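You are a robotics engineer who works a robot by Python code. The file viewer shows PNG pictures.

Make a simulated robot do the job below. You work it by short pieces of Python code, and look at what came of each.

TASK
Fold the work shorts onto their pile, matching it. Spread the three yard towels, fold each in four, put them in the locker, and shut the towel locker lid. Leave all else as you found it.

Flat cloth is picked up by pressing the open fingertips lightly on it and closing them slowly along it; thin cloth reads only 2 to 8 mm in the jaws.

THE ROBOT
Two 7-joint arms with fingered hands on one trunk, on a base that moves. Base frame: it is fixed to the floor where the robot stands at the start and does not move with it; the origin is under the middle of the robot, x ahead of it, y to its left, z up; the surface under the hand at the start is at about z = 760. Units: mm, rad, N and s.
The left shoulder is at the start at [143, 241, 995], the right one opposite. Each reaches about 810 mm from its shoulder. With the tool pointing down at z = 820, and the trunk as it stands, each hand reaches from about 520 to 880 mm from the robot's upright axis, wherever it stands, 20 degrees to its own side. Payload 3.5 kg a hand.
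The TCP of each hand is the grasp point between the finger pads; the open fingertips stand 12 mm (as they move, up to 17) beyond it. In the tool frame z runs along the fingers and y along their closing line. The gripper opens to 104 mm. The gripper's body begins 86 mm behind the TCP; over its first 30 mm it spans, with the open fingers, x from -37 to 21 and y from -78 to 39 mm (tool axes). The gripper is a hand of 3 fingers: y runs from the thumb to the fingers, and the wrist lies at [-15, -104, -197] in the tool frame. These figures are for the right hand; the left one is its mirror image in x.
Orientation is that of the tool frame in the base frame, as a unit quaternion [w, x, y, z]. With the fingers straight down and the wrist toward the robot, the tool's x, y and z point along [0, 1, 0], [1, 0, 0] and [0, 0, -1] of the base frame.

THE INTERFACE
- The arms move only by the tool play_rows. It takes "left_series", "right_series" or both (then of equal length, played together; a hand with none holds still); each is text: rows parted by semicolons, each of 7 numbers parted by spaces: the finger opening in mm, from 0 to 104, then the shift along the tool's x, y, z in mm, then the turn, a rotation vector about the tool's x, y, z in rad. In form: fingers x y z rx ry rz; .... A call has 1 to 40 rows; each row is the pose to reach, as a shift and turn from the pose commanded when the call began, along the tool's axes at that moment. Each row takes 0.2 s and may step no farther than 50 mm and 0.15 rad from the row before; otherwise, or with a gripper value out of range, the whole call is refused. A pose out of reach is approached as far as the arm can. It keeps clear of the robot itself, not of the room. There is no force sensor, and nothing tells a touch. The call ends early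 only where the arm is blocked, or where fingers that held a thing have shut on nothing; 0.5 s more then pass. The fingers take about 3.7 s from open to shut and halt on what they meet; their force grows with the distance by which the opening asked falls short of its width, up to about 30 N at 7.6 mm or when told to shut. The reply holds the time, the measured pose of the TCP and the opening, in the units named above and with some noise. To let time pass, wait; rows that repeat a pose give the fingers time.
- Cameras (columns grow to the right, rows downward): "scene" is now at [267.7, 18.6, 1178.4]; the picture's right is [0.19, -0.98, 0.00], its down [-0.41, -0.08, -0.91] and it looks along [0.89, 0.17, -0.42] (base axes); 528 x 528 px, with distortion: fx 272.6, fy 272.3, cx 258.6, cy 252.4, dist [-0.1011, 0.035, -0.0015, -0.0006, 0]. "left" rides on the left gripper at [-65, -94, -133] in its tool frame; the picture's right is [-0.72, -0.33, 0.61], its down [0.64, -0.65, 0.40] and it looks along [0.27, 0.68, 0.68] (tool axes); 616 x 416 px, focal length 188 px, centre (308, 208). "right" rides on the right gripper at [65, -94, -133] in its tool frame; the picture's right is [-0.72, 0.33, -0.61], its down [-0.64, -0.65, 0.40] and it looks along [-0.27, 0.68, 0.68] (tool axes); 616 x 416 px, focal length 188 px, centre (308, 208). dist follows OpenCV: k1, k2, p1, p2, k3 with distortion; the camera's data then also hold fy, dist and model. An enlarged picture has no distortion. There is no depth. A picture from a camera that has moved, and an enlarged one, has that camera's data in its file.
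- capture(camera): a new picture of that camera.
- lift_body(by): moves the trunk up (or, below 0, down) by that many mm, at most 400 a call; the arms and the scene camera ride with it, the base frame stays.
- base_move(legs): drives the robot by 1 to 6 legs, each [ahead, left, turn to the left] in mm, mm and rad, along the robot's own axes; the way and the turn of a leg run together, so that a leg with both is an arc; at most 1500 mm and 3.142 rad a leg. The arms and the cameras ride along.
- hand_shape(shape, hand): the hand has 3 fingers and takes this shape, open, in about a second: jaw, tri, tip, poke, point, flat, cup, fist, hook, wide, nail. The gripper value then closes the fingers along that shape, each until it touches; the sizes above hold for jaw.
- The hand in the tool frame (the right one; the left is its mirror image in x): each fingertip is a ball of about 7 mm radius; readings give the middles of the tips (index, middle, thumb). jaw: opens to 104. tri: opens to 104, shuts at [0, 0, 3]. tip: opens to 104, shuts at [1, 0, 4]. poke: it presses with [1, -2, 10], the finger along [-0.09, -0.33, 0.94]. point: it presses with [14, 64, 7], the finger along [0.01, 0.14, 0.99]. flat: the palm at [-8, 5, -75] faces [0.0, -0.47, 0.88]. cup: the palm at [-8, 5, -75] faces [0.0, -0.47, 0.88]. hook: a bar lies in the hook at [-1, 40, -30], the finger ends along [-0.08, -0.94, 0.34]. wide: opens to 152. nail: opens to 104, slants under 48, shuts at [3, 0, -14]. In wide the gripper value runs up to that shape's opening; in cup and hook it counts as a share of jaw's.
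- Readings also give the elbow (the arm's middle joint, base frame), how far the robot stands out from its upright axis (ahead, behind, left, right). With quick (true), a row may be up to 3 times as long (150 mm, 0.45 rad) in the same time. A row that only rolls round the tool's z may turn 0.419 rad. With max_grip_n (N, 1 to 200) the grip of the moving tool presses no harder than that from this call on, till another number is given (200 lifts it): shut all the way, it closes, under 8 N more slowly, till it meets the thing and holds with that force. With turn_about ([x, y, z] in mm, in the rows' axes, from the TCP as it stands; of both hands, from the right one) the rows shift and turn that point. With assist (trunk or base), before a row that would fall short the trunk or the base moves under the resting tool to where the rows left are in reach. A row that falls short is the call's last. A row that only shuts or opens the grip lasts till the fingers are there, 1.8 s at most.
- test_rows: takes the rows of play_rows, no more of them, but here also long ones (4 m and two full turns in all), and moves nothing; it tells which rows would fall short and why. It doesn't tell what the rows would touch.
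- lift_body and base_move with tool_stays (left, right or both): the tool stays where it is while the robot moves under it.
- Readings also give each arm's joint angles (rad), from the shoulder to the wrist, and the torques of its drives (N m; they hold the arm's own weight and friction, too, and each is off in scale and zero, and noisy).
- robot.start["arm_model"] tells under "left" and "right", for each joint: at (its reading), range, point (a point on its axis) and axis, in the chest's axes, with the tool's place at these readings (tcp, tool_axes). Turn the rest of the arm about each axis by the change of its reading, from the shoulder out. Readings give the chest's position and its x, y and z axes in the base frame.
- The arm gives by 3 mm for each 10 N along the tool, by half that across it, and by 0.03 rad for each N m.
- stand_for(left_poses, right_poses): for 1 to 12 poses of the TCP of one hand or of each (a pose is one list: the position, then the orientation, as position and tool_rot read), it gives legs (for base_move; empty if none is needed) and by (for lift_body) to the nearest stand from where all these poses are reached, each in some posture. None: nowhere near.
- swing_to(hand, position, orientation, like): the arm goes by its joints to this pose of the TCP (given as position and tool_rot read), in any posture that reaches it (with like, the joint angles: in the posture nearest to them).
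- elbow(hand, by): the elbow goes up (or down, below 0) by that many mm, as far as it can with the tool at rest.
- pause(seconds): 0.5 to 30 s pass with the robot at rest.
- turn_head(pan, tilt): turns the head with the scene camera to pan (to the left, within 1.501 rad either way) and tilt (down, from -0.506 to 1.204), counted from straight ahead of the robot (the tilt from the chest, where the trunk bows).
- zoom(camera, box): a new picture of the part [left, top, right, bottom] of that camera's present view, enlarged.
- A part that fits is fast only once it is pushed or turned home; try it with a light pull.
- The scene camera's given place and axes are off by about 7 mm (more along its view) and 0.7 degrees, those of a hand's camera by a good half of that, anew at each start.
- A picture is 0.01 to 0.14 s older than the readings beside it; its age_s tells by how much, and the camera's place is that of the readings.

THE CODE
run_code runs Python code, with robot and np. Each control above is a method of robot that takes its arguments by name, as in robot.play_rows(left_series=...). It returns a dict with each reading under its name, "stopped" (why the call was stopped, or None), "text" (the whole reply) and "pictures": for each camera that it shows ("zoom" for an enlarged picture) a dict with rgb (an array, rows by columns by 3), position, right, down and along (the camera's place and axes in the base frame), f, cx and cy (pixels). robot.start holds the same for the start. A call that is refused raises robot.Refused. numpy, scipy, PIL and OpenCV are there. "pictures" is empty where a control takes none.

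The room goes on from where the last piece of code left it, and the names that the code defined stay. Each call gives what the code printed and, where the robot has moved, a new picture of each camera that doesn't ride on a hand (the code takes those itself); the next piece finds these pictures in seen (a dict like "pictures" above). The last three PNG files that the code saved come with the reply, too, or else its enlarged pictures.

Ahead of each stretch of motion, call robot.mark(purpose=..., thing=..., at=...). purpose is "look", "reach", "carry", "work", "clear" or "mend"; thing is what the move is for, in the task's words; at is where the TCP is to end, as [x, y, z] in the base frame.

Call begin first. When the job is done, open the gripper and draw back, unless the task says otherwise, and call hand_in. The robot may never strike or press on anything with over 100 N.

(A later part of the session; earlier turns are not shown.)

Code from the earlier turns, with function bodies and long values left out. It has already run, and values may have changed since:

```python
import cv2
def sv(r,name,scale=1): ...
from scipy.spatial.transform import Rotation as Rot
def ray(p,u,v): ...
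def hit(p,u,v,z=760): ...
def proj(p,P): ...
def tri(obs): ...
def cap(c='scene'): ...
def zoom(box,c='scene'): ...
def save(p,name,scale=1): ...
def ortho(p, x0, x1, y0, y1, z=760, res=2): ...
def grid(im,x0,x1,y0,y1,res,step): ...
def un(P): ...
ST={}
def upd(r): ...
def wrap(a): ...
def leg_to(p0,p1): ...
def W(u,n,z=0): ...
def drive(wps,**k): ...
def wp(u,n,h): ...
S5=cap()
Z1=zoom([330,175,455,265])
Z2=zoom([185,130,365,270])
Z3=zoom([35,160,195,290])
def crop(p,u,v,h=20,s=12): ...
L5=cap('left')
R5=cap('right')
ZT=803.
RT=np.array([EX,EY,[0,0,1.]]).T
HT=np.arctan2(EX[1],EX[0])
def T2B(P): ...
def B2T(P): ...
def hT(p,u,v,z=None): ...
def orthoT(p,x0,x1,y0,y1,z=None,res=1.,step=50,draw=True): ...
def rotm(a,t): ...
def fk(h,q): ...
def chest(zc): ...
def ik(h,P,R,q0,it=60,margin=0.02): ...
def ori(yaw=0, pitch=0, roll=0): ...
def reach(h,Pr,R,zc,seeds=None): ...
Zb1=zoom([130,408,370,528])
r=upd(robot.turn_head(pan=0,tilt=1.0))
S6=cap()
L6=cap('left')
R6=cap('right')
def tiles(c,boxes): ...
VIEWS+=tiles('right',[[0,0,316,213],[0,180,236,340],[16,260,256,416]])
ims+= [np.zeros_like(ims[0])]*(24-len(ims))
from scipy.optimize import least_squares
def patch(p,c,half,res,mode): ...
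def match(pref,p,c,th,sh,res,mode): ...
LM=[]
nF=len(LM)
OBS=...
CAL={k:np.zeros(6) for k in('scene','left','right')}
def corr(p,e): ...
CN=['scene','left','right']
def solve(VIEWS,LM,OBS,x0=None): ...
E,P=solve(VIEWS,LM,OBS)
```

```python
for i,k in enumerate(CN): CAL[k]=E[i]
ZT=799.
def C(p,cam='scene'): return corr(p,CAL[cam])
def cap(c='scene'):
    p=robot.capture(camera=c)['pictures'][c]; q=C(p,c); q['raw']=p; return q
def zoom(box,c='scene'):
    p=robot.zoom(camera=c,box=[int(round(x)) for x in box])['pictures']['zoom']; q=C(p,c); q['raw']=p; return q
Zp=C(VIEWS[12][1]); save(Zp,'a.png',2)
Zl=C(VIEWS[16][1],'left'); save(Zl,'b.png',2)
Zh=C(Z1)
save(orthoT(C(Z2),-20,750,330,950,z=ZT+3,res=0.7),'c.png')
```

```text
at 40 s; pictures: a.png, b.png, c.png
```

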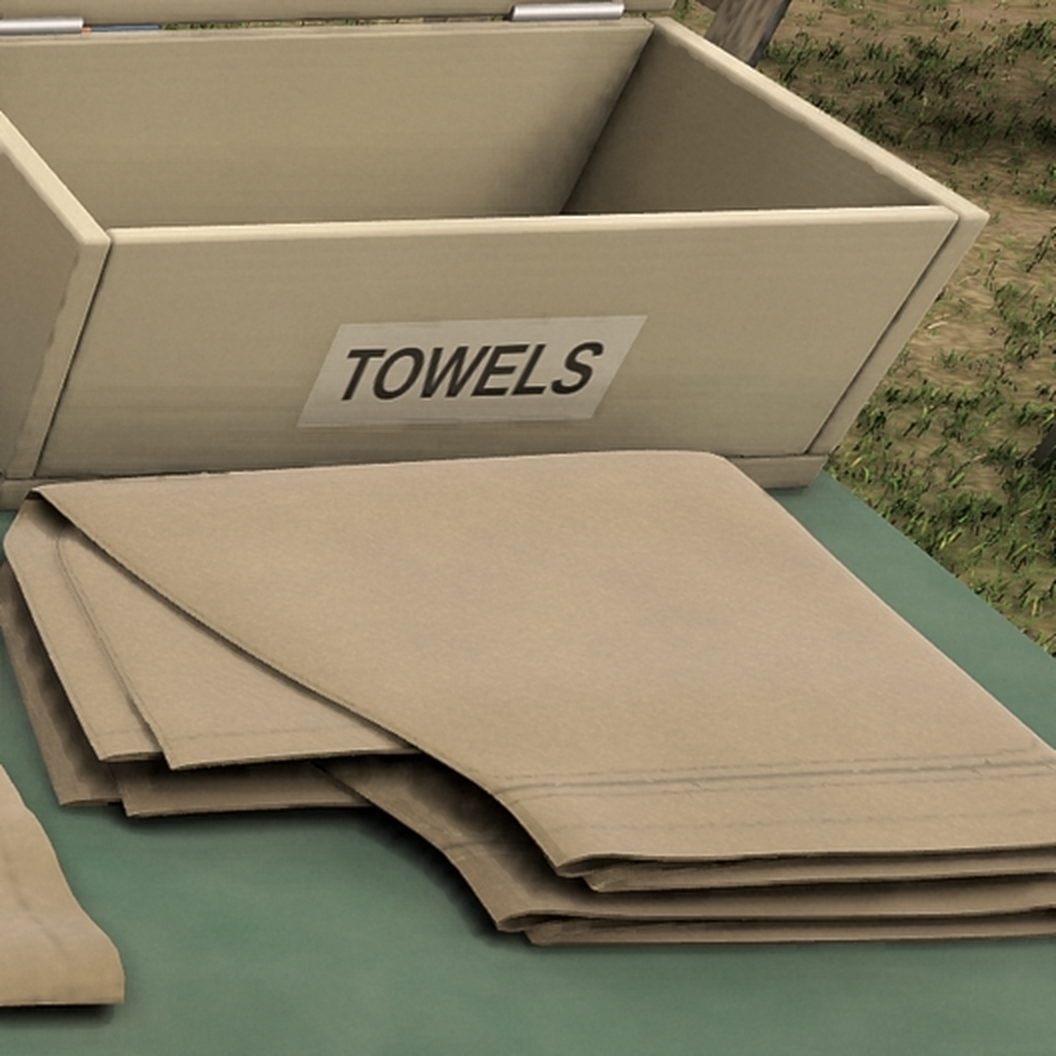

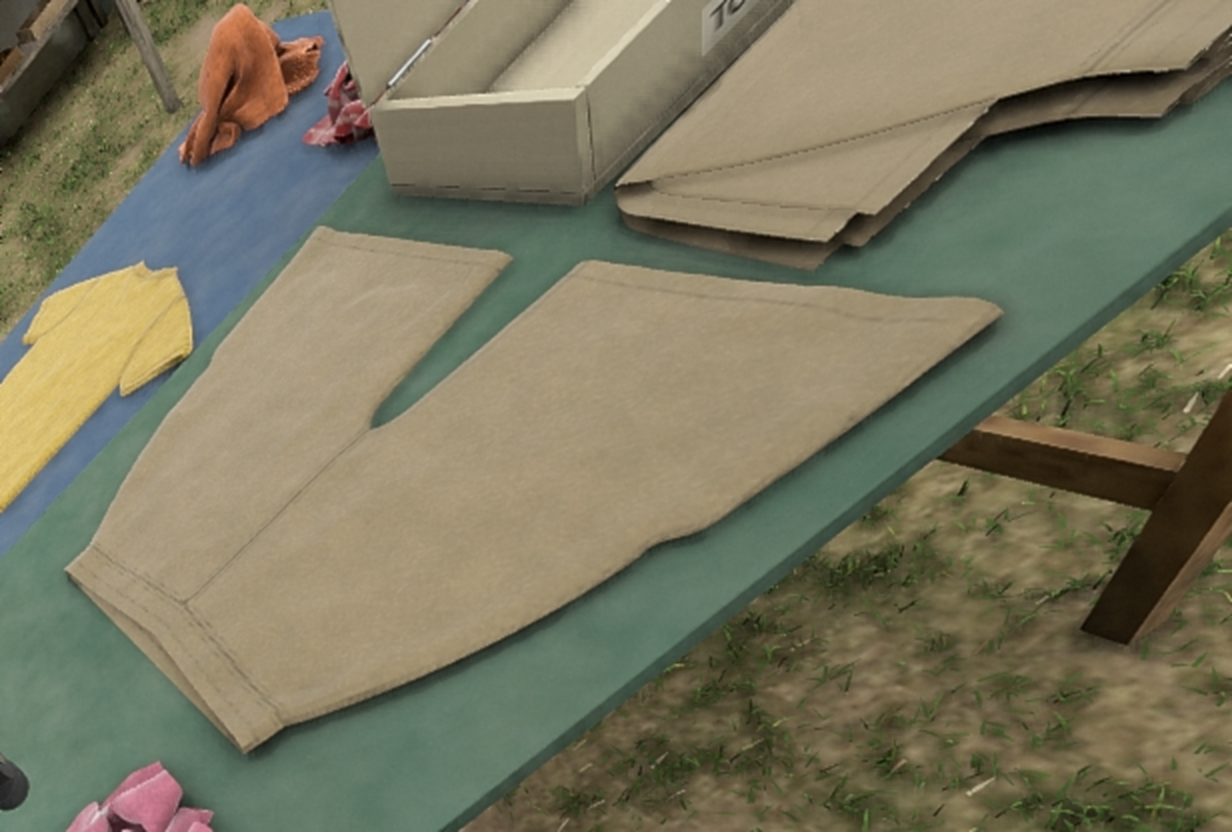

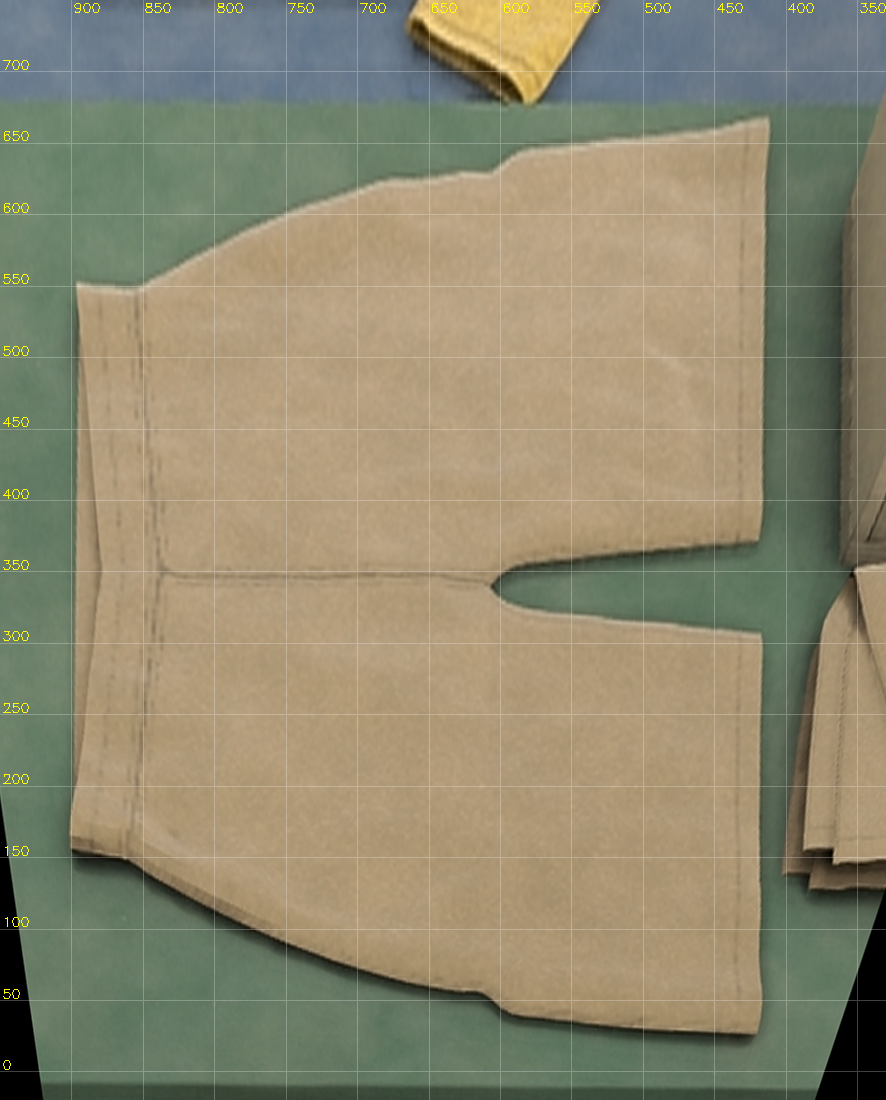

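```python
def triT(*obs):
    X,e=tri([(p,(u+.5)/2-.5,(v+.5)/2-.5) for p,u,v in obs]); return B2T(X).round(1),np.round(np.ravel(e),1)
for n,a,b in [('top waist L',(493,696),(558,866)),('top far L',(103,332),(33,491)),('hem1',(197,602),(170,769)),('hem2',(145,590),(104,760)),('low hem',(172,631),(127,816)),('low waist',(455,738),(498,922)),
  ('far R',(664,308),(720,456)),('lock FL top',(124,168),(80,244)),('lock FR top',(838,148),(990,216)),('label',(341,214),(341,324)),('label2',(563,268),(592,418)),('lock FR bot',(760,308),(808,486)),('hem near',(154,806),(123,1001))]:
    print(n,*triT((Zh,*a),(Zp,*b)))
print('waist R',hT(Zh,958/2,678/2,ZT+28))
print('inner floor BR',hT(Zh,560/2,66/2,ZT+10))
print('back top', hT(Zp,652/2,19/2,ZT+100))
```

```text
top waist L [ 64.8 277.3 818.5] [-0.6 -0.5  0.7  0.6]
top far L [322.8 365.4 820.6] [-0.1 -0.   0.1  0.1]
hem1 [128.8 377.5 817.5] [-0.5 -0.3  0.7  0.4]
hem2 [139.5 395.6 815.5] [-0.1 -0.1  0.1  0.1]
low hem [129.5 384.2 801.2] [-0.9 -0.5  1.1  0.6]
low waist [ 54.7 292.9 806.2] [-1.1 -0.9  1.4  1.1]
far R [321.3  93.9 825.4] [-1.3 -0.8  1.5  1. ]
lock FL top [364.  359.3 884.6] [-1.1 -0.4  1.4  0.5]
lock FR top [356.3  19.1 887.8] [-0.8 -0.5  0.9  0.6]
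label [358.5 249.  859.4] [-0.7 -0.3  0.9  0.4]
label2 [357.8 127.8 825.7] [-0.8 -0.5  1.   0.6]
lock FR bot [359.2  15.5 797.8] [-1.2 -0.8  1.4  1. ]
hem near [ 25.6 422.1 804.1] [-0.6 -0.5  0.8  0.6]
waist R [ 55.118  96.402 827.   ]
inner floor BR [590.769  23.331 809.   ]
back top [548.421  58.754 899.   ]
at 40 s; pictures: none, as the robot has not moved
```

```python
from scipy.interpolate import PchipInterpolator,CubicSpline
HANDS=('left','right')
def q2R(q): return Rot.from_quat([q[1],q[2],q[3],q[0]]).as_matrix()
def R2q(R): x=Rot.from_matrix(R).as_quat(); return [float(x[3]),*map(float,x[:3])]
def meas(h): return B2T(ST[h+'_position']),RT.T@q2R(ST[h+'_tool_rot'])
CMD={h:[None,None,104.] for h in HANDS}
def sync(hs=HANDS):
    for h in hs: CMD[h][0],CMD[h][1]=meas(h)
def basepos(): x,y,a=ST['robot x, y, heading']; P=B2T([x,y,0]); return np.array([P[0],P[1],np.degrees(wrap(a-HT))])
def tips(h):
    P,R=meas(h); return P+np.array(ST[h+'_fingertips'])@R.T
def show():
    for h in HANDS:
        P,R=meas(h); print(h,P.round(1),'err',(P-CMD[h][0]).round(1),'rot',np.degrees(Rot.from_matrix(R@CMD[h][1].T).as_rotvec()).round(1),'grip',ST[h+'_grip_width'],'tipz',tips(h)[:,2].round(1),'elb',B2T(ST[h+'_elbow']).round(),'q',np.round(ST[h+'_joint angles'],2))
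    print('base',basepos().round(1),'chest',ST['chest position'][2],'t',ST['time_s'])
def goto_base(*ws,**k):
    r=drive([[*T2B([w[0],w[1],0])[:2],HT+np.radians(w[2])] for w in ws],**k); sync()
    for l in r['text'].split('\n'):
        if l.split(':')[0] not in r: print(l)
    return r
def series(h,tr):
    P0,R0,_=CMD[h];out=[]
    for P,R,g in tr:
        out.append(' '.join(['%.1f'%g]+['%.2f'%x for x in R0.T@(np.array(P)-P0)]+['%.4f'%x for x in Rot.from_matrix(R0.T@R).as_rotvec()]))
    return ';'.join(out)
def plan(wps,v=42,w=0.12,ease=True,nmin=1):
    # wps: {hand:[(P,R,g),...]}; None keeps the value before
    W={}
    for h,l in wps.items():
        a=[tuple(CMD[h])]
        for x in l:
            x=tuple(x)+(None,)*(3-len(x)); a.append((a[-1][0] if x[0] is None else np.array(x[0],float),a[-1][1] if x[1] is None else x[1],a[-1][2] if x[2] is None else x[2]))
        W[h]=a
    n=len(next(iter(W.values())))
    d=[max(max(np.linalg.norm(a[i+1][0]-a[i][0])/v,Rot.from_matrix(a[i+1][1]@a[i][1].T).magnitude()/w,abs(a[i+1][2]-a[i][2])/5.6*0.0,1e-2) for a in W.values()) for i in range(n-1)]
    s=np.r_[0,np.cumsum(d)]
    N=max(nmin,int(np.ceil(s[-1]*1.05+(1.5 if ease else 0))))
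    while True:
        wt=np.ones(N)
        if ease and N>=4: wt[0]=0.55;wt[-1]=0.35;wt[-2]=0.75
        t=np.cumsum(wt)/wt.sum()*s[-1];out={};ok=True
        for h,a in W.items():
            Pi=PchipInterpolator(s,np.array([x[0] for x in a]))(t)
            gi=np.interp(t,s,[x[2] for x in a])
            from scipy.spatial.transform import Slerp
            Ri=Slerp(s,Rot.from_matrix(np.array([x[1] for x in a])))(np.clip(t,0,s[-1])).as_matrix()
            st=np.linalg.norm(np.diff(np.vstack([a[0][0],Pi]),axis=0),axis=1).max()
            RR=np.concatenate([[a[0][1]],Ri]);sr=max(Rot.from_matrix(RR[i+1]@RR[i].T).magnitude() for i in range(N))
            if st>min(49,v*1.25) or sr>0.147: ok=False
            out[h]=list(zip(Pi,Ri,gi))
        if ok: return out
        N+=1
def extra(r):
    for l in r['text'].split('\n'):
        if l.split(':')[0] not in r: print('  |',l)
def test(tr):
    r=robot.test_rows(**{h+'_series':series(h,t[:40]) for h,t in tr.items()}); print(r['text']); return r
def play(tr,quiet=False,**k):
    n=len(next(iter(tr.values())))
    for i in range(0,n,40):
        r=upd(robot.play_rows(**{h+'_series':series(h,t[i:i+40]) for h,t in tr.items()},**k)); extra(r)
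        for h,t in tr.items(): CMD[h]=list(t[i:i+40][-1])
        if r.get('stopped') or 'short' in r['text']: print('!! ended early'); show(); return False
    if not quiet: show()
    return True
def mark(p,t,at): robot.mark(purpose=p,thing=t,at=[float(x) for x in T2B(at)])
sync()
mark('reach','the work shorts',[640,440,815])
upd(robot.turn_head(pan=-0.2,tilt=0.72))
t0=ST['time_s']
goto_base((-250,640,12)); show()
S=cap();save(S,'s1.png',2)
```

```text
[[ 403.61 -121.27    0.26]]
[1533.4, 684.8, -1.798] want [1533.032  672.851   -1.803]
left [ 172.  1010.7 1191.5] err [0. 0. 0.] rot [0. 0. 0.] grip 103.8 tipz [1188.  1187.5 1189.9] elb [ -55. 1126. 1168.] q [ 2.72  0.78 -1.25  1.47  1.64 -2.01  0.72]
right [ 305.3  561.3 1131. ] err [0. 0. 0.] rot [0. 0. 0.] grip 103.8 tipz [1128.2 1126.7 1129.5] elb [ 180.  326. 1133.] q [ 2.44  0.63 -1.06  1.63  1.48 -2.01  0.95]
base [-261.   635.2   12.3] chest 1000.9 t 43.9
at 44 s; pictures: scene, s1.png
```

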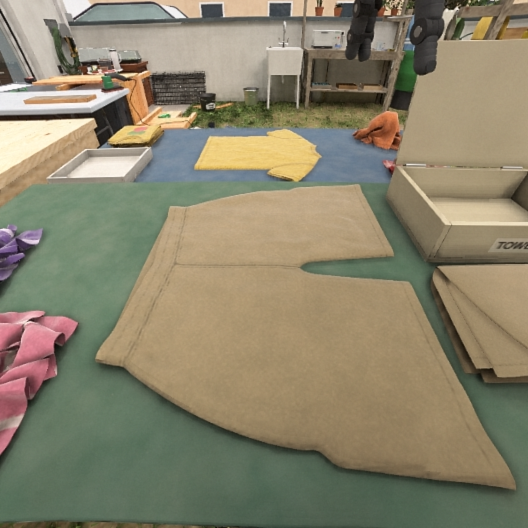

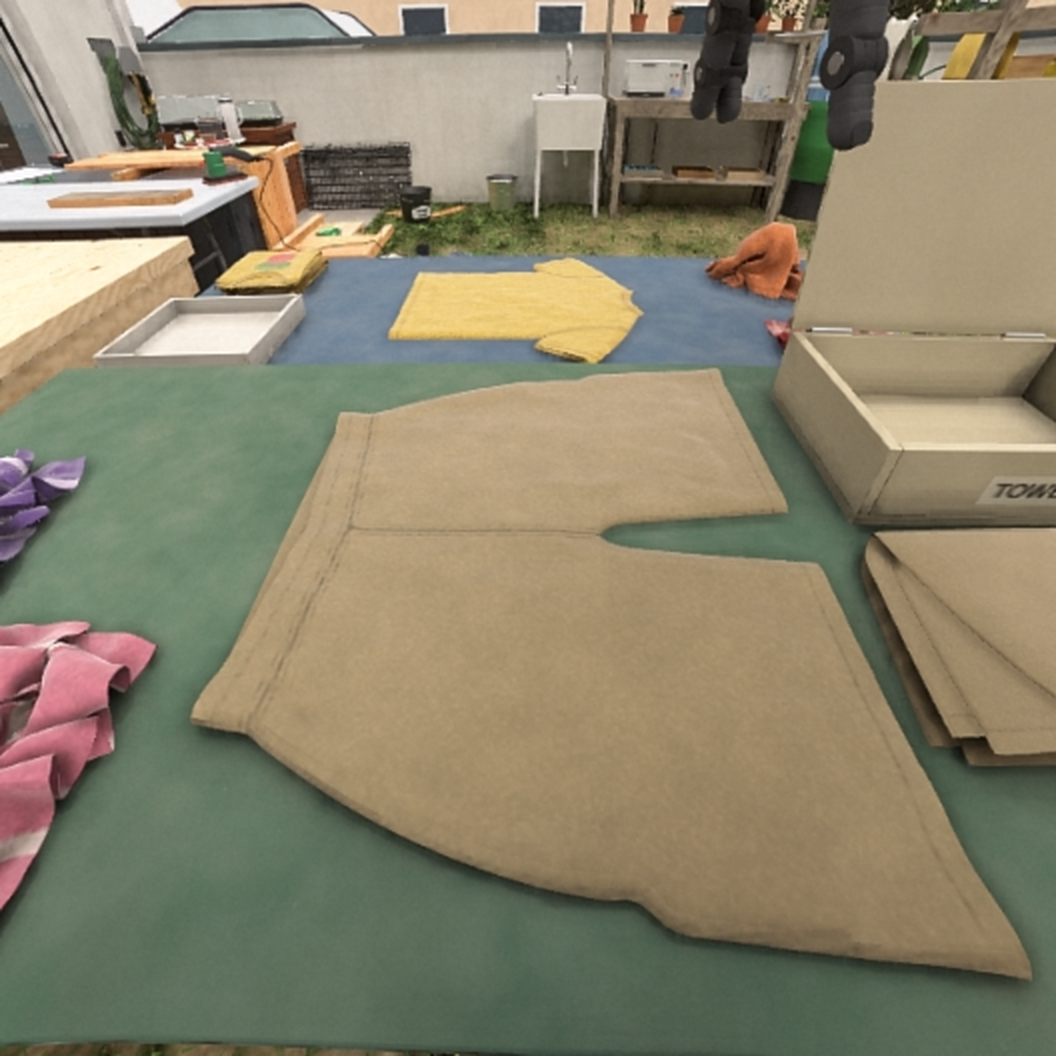

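```python
S7=S
save(orthoT(S,-20,750,330,950,z=ZT+3,res=0.7),'c.png')
def TO(yaw=0,pitch=0,roll=0): return ori(yaw,pitch,roll)
def one(h,P,R,g=40): return {h:[(np.array(P,float),R,g)]}
for x in (600,620,640):
    for pit in (0,4):
        print(x,pit,robot.test_rows(right_series=series('right',[(np.array([x,440,812.]),TO(0,pit),40)]))['text'][:300])
for x in (490,510,530):
    print(x,robot.test_rows(left_series=series('left',[(np.array([x,875,812.]),TO(0,0),40)]))['text'][:300])
```

```text
600 0 every row is in reach
right fingertips at the last pose, as now bent (base frame): [[970.0, -65.0, 810.0], [954.0, -59.0, 809.0], [1014.0, 43.0, 810.0]]
600 4 every row is in reach
right fingertips at the last pose, as now bent (base frame): [[970.0, -65.0, 814.0], [954.0, -59.0, 813.0], [1014.0, 43.0, 806.0]]
620 0 every row is in reach
right fingertips at the last pose, as now bent (base frame): [[961.0, -83.0, 810.0], [945.0, -77.0, 809.0], [1006.0, 25.0, 811.0]]
620 4 every row is in reach
right fingertips at the last pose, as now bent (base frame): [[961.0, -84.0, 814.0], [945.0, -77.0, 813.0], [1006.0, 25.0, 806.0]]
640 0 right hand would fall short: row 1 (row 1: the arm is stretched; short by 29.0 mm and 0.017 rad; the last pose is in reach with the trunk moved by -50.0 mm; with assist the robot looks for a place from which the rows are in reach)
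right fingertips at the last pose, as now bent (base frame): [[953.0,
640 4 right hand would fall short: row 1 (row 1: the arm is stretched; short by 8.0 mm and 0.0 rad; the last pose is in reach with the trunk moved by -50.0 mm; with assist the robot looks for a place from which the rows are in reach)
right fingertips at the last pose, as now bent (base frame): [[953.0, -1
490 every row is in reach
left fingertips at the last pose, as now bent (base frame): [[1399.0, -146.0, 809.0], [1414.0, -154.0, 808.0], [1455.0, -43.0, 810.0]]
510 every row is in reach
left fingertips at the last pose, as now bent (base frame): [[1391.0, -164.0, 809.0], [1406.0, -172.0, 808.0], [1446.0, -61.0, 810.0]]
530 left hand would fall short: row 1 (row 1: the arm is stretched; short by 15.0 mm and 0.0 rad; the last pose is in reach with the trunk moved by -50.0 mm; with assist the robot looks for a place from which the rows are in reach)
left fingertips at the last pose, as now bent (base frame): [[1382.0, -1
at 44 s; pictures: scene, c.png
```

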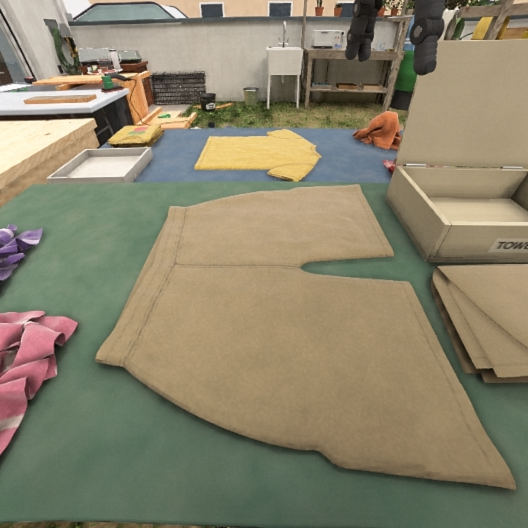

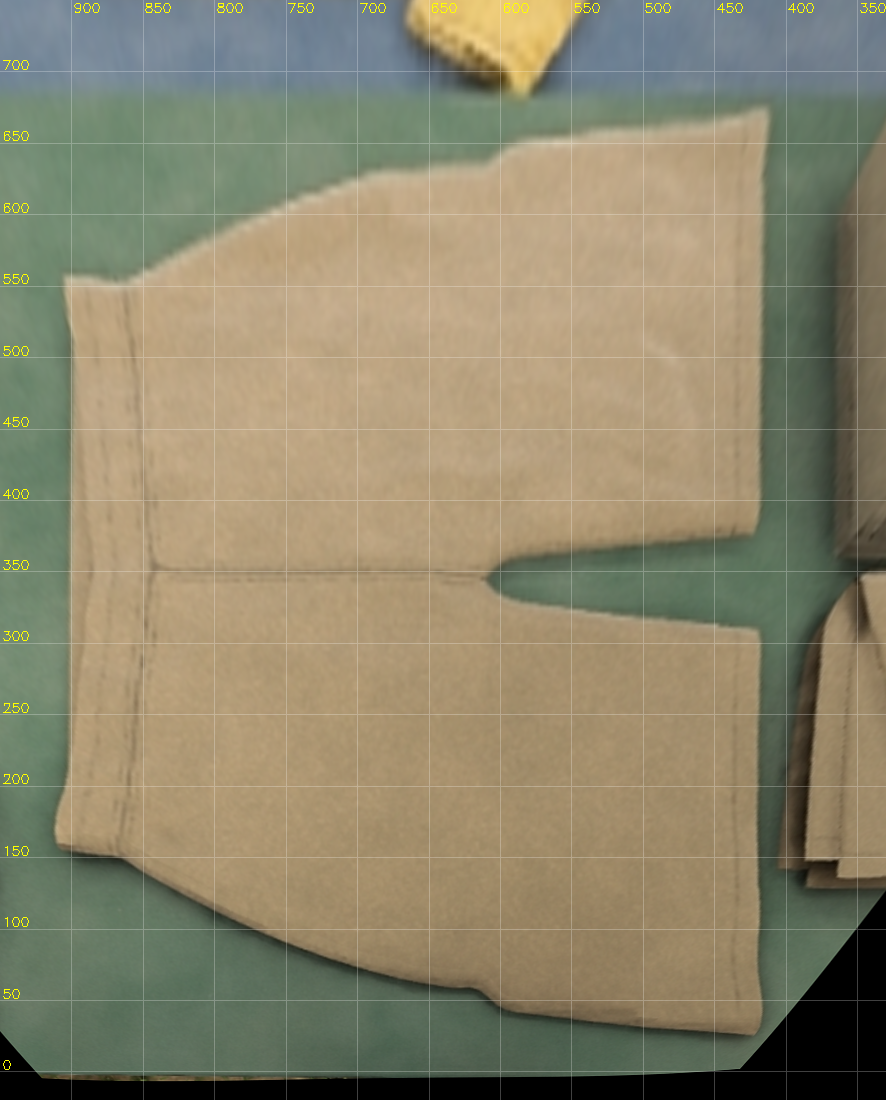

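```python
mark('reach','the work shorts',[640,442,835])
goto_base((-226,637,12.3))
tr=plan({'left':[([420,905,960],TO(0,0),60),([529,874,832],TO(0,1),44)],'right':[([530,465,940],TO(0,0),60),([641,442,832],TO(0,1),44)]})
print(len(tr['left']))
r=test(tr)
if 'every row' in r['text']:
    play(tr); print(ST['left_fingertips'],ST['right_fingertips'])
    L=cap('left');R_=cap('right');save(L,'l.png',1.6);save(R_,'r.png',1.6)
```

```text
[[34.54 -5.71  0.  ]]
STOPPED: stopped in leg 1: the robot was blocked (the scanner: something stands in the base's way); the commanded pose is now the measured one
[1523.9, 657.3, -1.799] want [1520.066  652.433   -1.798]
15
every row is in reach
left fingertips at the last pose, as now bent (base frame): [[1382.0, -181.0, 830.0], [1397.0, -189.0, 829.0], [1437.0, -78.0, 829.0]]
right fingertips at the last pose, as now bent (base frame): [[954.0, -103.0, 830.0], [938.0, -97.0, 829.0], [998.0, 5.0, 829.0]]
left [528.9 873.9 832.3] err [-0.1 -0.1  0.3] rot [-0.1  0.3  0.1] grip 39.9 tipz [829.2 828.7 828.5] elb [ 153.  963. 1007.] q [ 1.96  0.08 -1.48  0.66  1.26 -1.04  0.44]
right [640.8 442.5 831.9] err [-0.2  0.5 -0.1] rot [ 0.1  0.2 -0. ] grip 43.5 tipz [829.  827.9 830.1] elb [ 257.  394. 1004.] q [ 1.94  0.44 -1.37  0.46  1.23 -1.03  0.26]
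base [-232.1  638.3   12.2] chest 1001.2 t 50.3
[[-6.0, 27.6, 3.5], [11.6, 28.8, 3.9], [0.0, -27.8, 3.5]] [[6.0, 28.1, 3.3], [-10.7, 27.8, 4.4], [-0.3, -29.1, 1.4]]
at 50 s; pictures: scene, l.png, r.png
```

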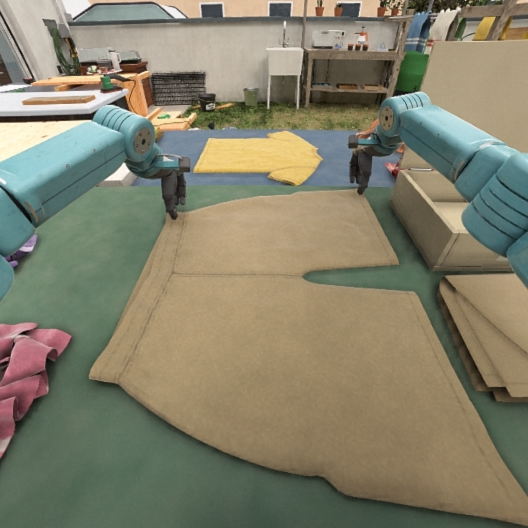

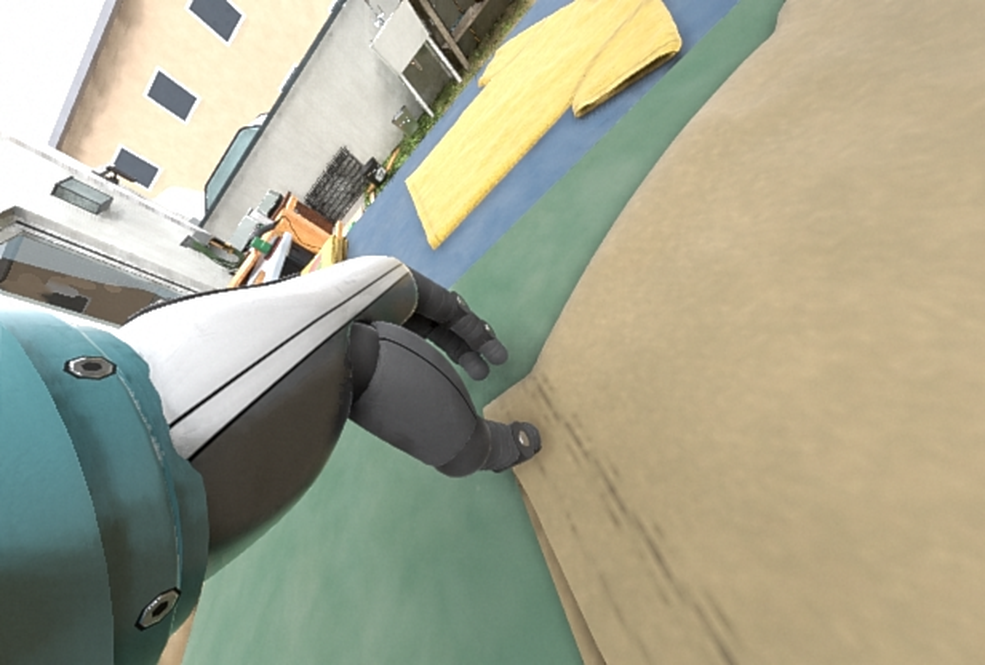

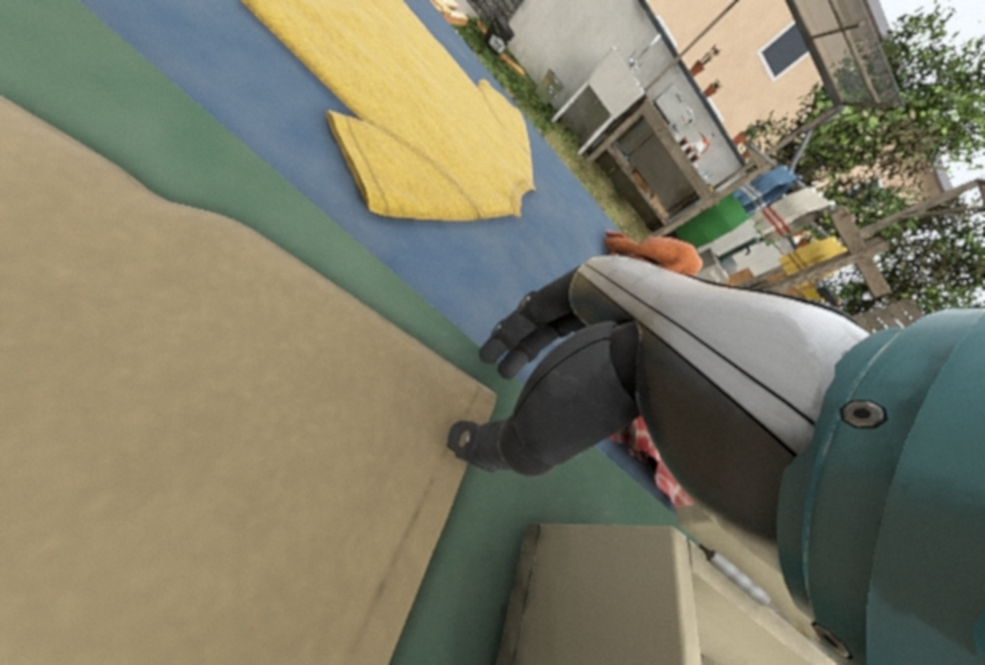

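```python
def drawtips(im,h,x0,x1,y0,y1,res):
    for t in tips(h): cv2.circle(im,(int((y1-t[1])/res),int((x1-t[0])/res)),int(7/res),(255,0,0),1)
    return im
def local(h,p=None,z=None,half=90,res=0.3):
    p=p or cap(h);P,_=meas(h);b=(round(P[0])-half,round(P[0])+half,round(P[1])-half,round(P[1])+half)
    return drawtips(orthoT(p,*b,z=ZT+3 if z is None else z,res=res,step=20),h,*b,res)
save(np.hstack([local('left',L),local('right',R_)]),'a.png')
for h,p in (('left',L),('right',R_)): print(h,proj(p,T2B(tips(h)))*1.6)
S=cap()
for h in HANDS: print(proj(S,T2B(tips(h))))
za=zoom([130,170,218,258]);zb=zoom([320,140,408,228])
def ov(z,hs=HANDS):
    im=z['rgb'].copy()
    for h in hs:
        for t in proj(z,T2B(tips(h))):
            if np.all(np.isfinite(t)): cv2.circle(im,(int(round(t[0])),int(round(t[1]))),3,(255,0,0),-1)
    return im
save(np.hstack([ov(za),ov(zb)]),'b.png',1.3)
print(ST['left_joint torques'],ST['right_joint torques'])
```

```text
left [[492.542 355.582]
 [472.022 372.015]
 [521.652 443.392]]
right [[487.808 348.957]
 [505.345 366.028]
 [461.244 435.225]]
[[181.071 200.992]
 [173.785 200.945]
 [172.59  214.577]]
[[350.686 179.373]
 [356.866 179.919]
 [359.007 189.617]]
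[15.04, 0.52, 2.06, 0.19, -0.32, 0.85, 0.02] [15.86, 1.74, 1.93, 2.04, -0.14, 0.67, 0.0]
at 50 s; pictures: a.png, b.png
```

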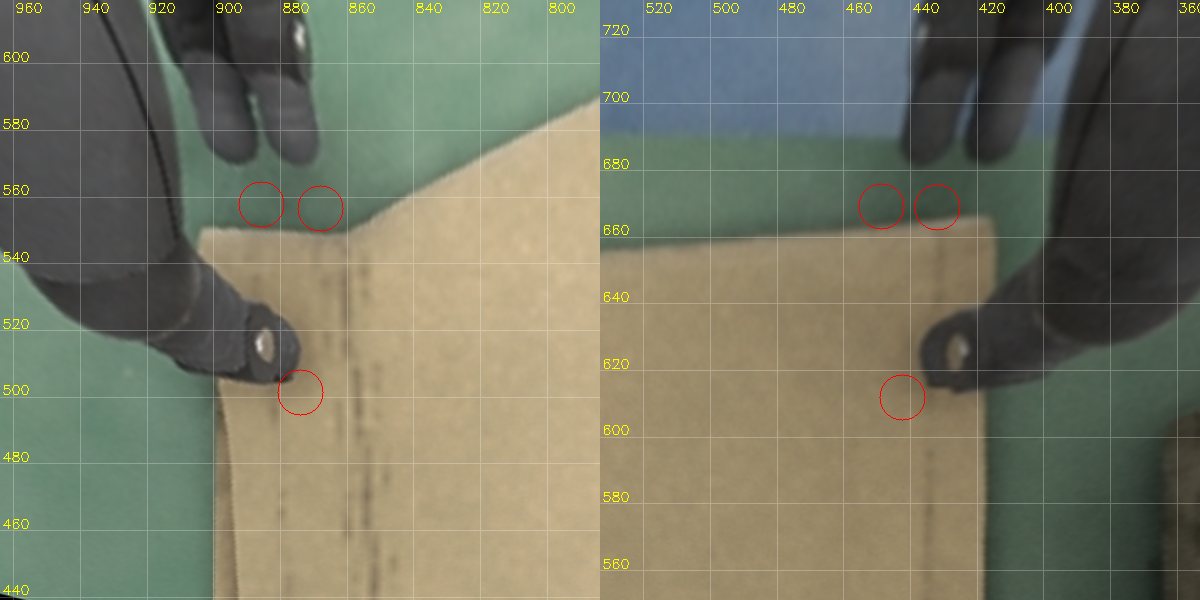

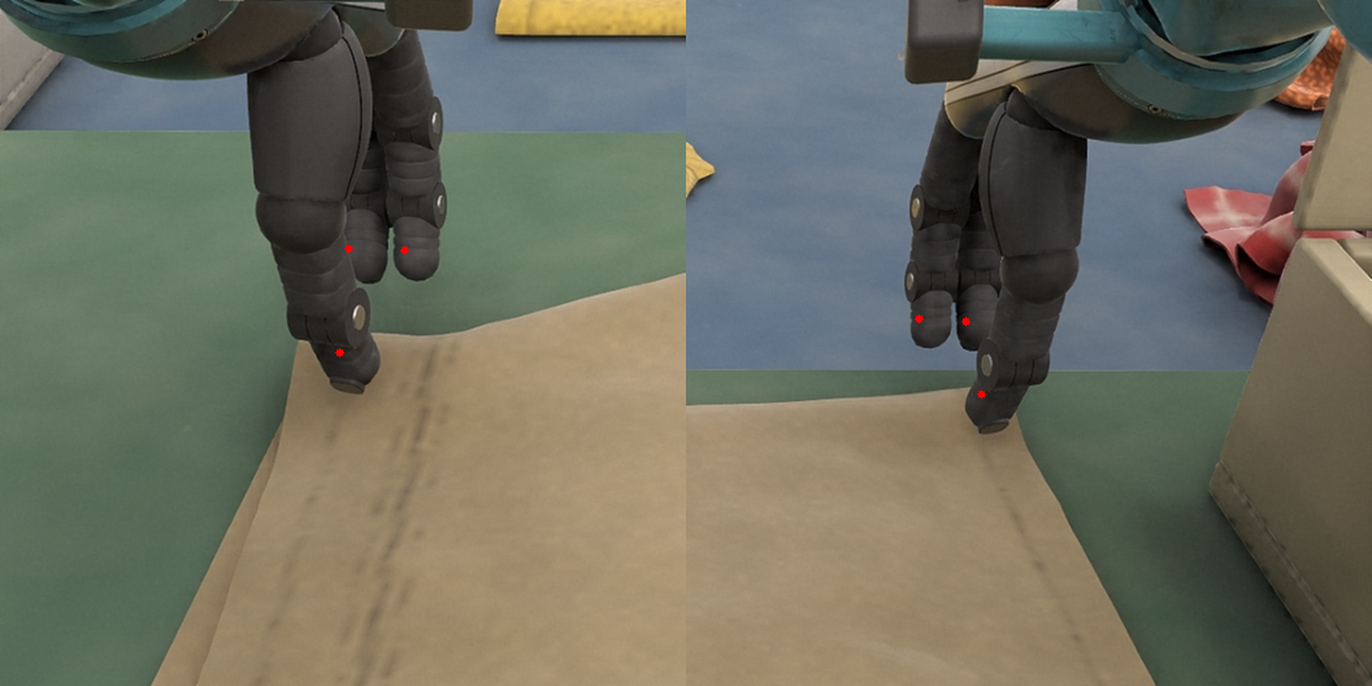

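```python
mark('reach','the work shorts',[638,445,810])
def fz(h):
    # vertical force estimate from joint torques (relative)
    q=ST[h+'_joint angles'];p,R,ax,pt=fk(h,q);J=np.cross(ax,p-pt)/1000
    Rc=np.array(ST['chest axes']).T;return J@Rc.T[:,2]
def step(d,g=None,n=1,**k):
    tr={}
    for h,x in d.items():
        P,R,g0=CMD[h];tr[h]=[(P+np.array(x,float)*(i+1)/n,R,g0 if g is None else g0+(g-g0)*(i+1)/n) for i in range(n)]
    return play(tr,quiet=True,**k)
def rep():
    print(' | '.join('%s cmd %.1f z %.1f err %s g %.1f tq %s'%(h[0],CMD[h][0][2],meas(h)[0][2],(meas(h)[0]-CMD[h][0]).round(1),ST[h+'_grip_width'],np.round(ST[h+'_joint torques'],1)[[0,3,5]]) for h in HANDS))
play(plan({'left':[([526,877,815],)],'right':[([638,445,815],)]},v=8),quiet=True);rep()
for i in range(4):
    act={h:[0,0,-2.5] for h in HANDS if (meas(h)[0]-CMD[h][0])[2]<1.2}
    if not act: break
    step(act);rep()
print(tips('left'),tips('right'))
```

```text
l cmd 815.0 z 815.3 err [-0.2  0.1  0.3] g 42.3 tq [14.8 -0.1  0.7] | r cmd 815.0 z 814.8 err [ 0.1 -0.5 -0.2] g 44.1 tq [15.4  1.5  0.6]
l cmd 812.5 z 814.1 err [-0.6 -0.   1.6] g 42.3 tq [13.3 -0.1  0.3] | r cmd 812.5 z 813.7 err [-0.3 -0.4  1.2] g 43.8 tq [14.   1.7  0.2]
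[[554.798 871.222 811.131]
 [554.273 888.621 810.609]
 [496.288 877.41  810.576]] [[666.983 450.882 810.02 ]
 [666.277 433.883 810.357]
 [608.068 444.887 810.555]]
at 52 s; pictures: scene
```

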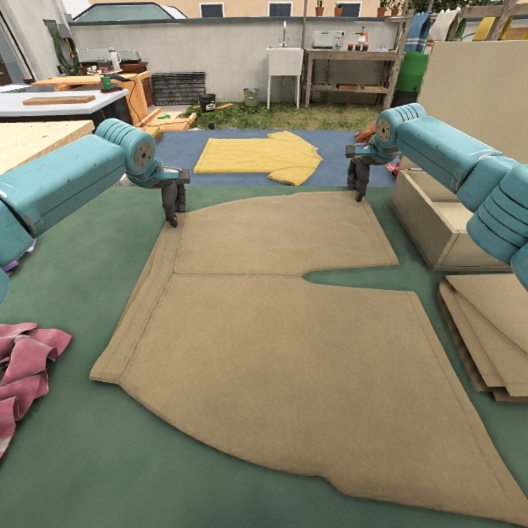

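```python
def hz(h): return zoom([232,175,420,302] if h=='left' else [196,175,384,302],h)
a=[hz('left')['rgb'],hz('right')['rgb']]
mark('work','the work shorts',[638,445,812])
tr={h:[(CMD[h][0]+[0,0,-0.5],CMD[h][1],g) for g in (38,33,28,23,18,13,8,3,0,0)] for h in HANDS}
play(tr);rep()
b=[hz('left')['rgb'],hz('right')['rgb']]
save(np.vstack([np.hstack(a),np.hstack(b)]),'a.png')
za=zoom([130,170,218,258]);zb=zoom([320,140,408,228]);save(np.hstack([za['rgb'],zb['rgb']]),'b.png',1.3)
```

```text
left [526.  876.6 813.8] err [-0.  -0.4  1.8] rot [-0.1  0.   0.1] grip 5.7 tipz [811.2 811.6 815. ] elb [151. 972. 997.] q [ 1.92  0.11 -1.5   0.72  1.23 -1.02  0.47]
right [637.6 444.9 813.1] err [-0.4 -0.1  1.1] rot [-0.2  0.1 -0. ] grip 4.8 tipz [810.9 812.4 812.9] elb [255. 382. 992.] q [ 1.9   0.48 -1.37  0.55  1.2  -1.01  0.32]
base [-232.   638.4   12.2] chest 1001.2 t 55.1
l cmd 812.0 z 813.8 err [-0.  -0.4  1.8] g 5.7 tq [13.9 -0.2  0.1] | r cmd 812.0 z 813.1 err [-0.4 -0.1  1.1] g 4.8 tq [13.9  1.6  0.4]
at 55 s; pictures: scene, a.png, b.png
```

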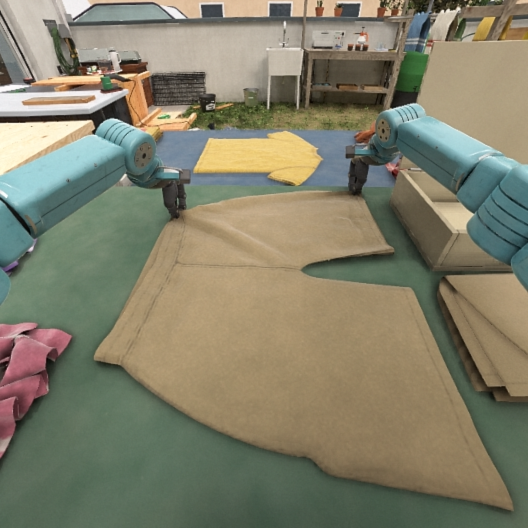

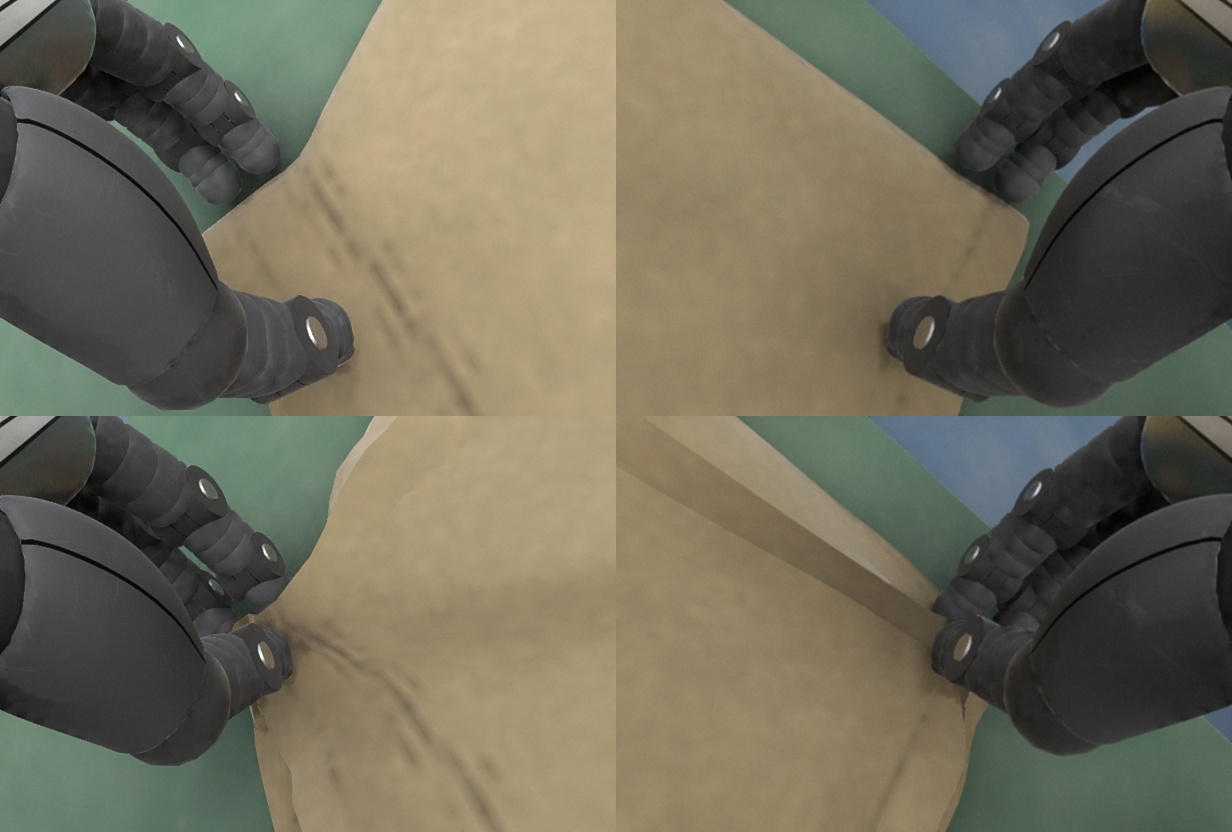

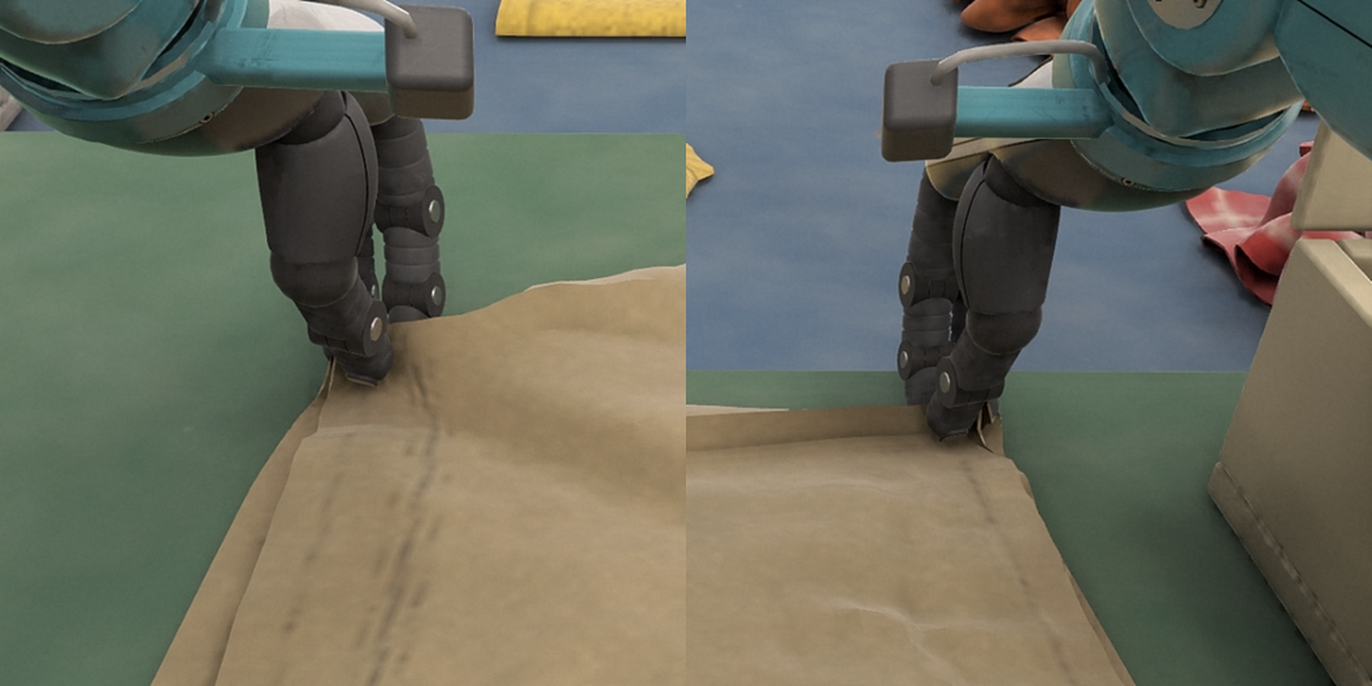

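```python
S=cap();save(orthoT(S,-20,750,330,950,z=ZT+5,res=0.7),'c.png')
mark('work','the work shorts',[500,447,985])
tr=plan({'left':[([516,876,845],TO(0,2)),([440,876,925],TO(0,8))],'right':[([625,445,855],TO(0,2)),([500,447,985],TO(0,8))]},v=28)
r=test(tr)
if 'every row' in r['text']: play(tr)
S=cap();save(S,'s1.png',2)
save(np.hstack([cap('left')['rgb'],cap('right')['rgb']]),'a.png')
```

```text
every row is in reach
left fingertips at the last pose, as now bent (base frame): [[1440.0, -57.0, 923.0], [1458.0, -65.0, 923.0], [1454.0, -52.0, 926.0]]
right fingertips at the last pose, as now bent (base frame): [[1040.0, 66.0, 983.0], [1026.0, 77.0, 985.0], [1040.0, 79.0, 985.0]]
left [439.9 876.1 925.2] err [-0.1  0.1  0.2] rot [-0.1  0.1  0.3] grip 4.2 tipz [923.  924.1 926.2] elb [ 103. 1071. 1049.] q [ 2.11  0.47 -1.48  1.48  1.14 -1.23  0.88]
right [499.7 447.4 985.6] err [-0.3  0.4  0.6] rot [-0.1  0.1 -0.1] grip 1.5 tipz [983.1 985.1 984.1] elb [ 189.  250. 1053.] q [ 2.2   0.95 -1.39  1.59  1.16 -1.45  0.82]
base [-232.   638.4   12.2] chest 1001.8 t 57.5
at 58 s; pictures: scene, c.png, s1.png, a.png
```

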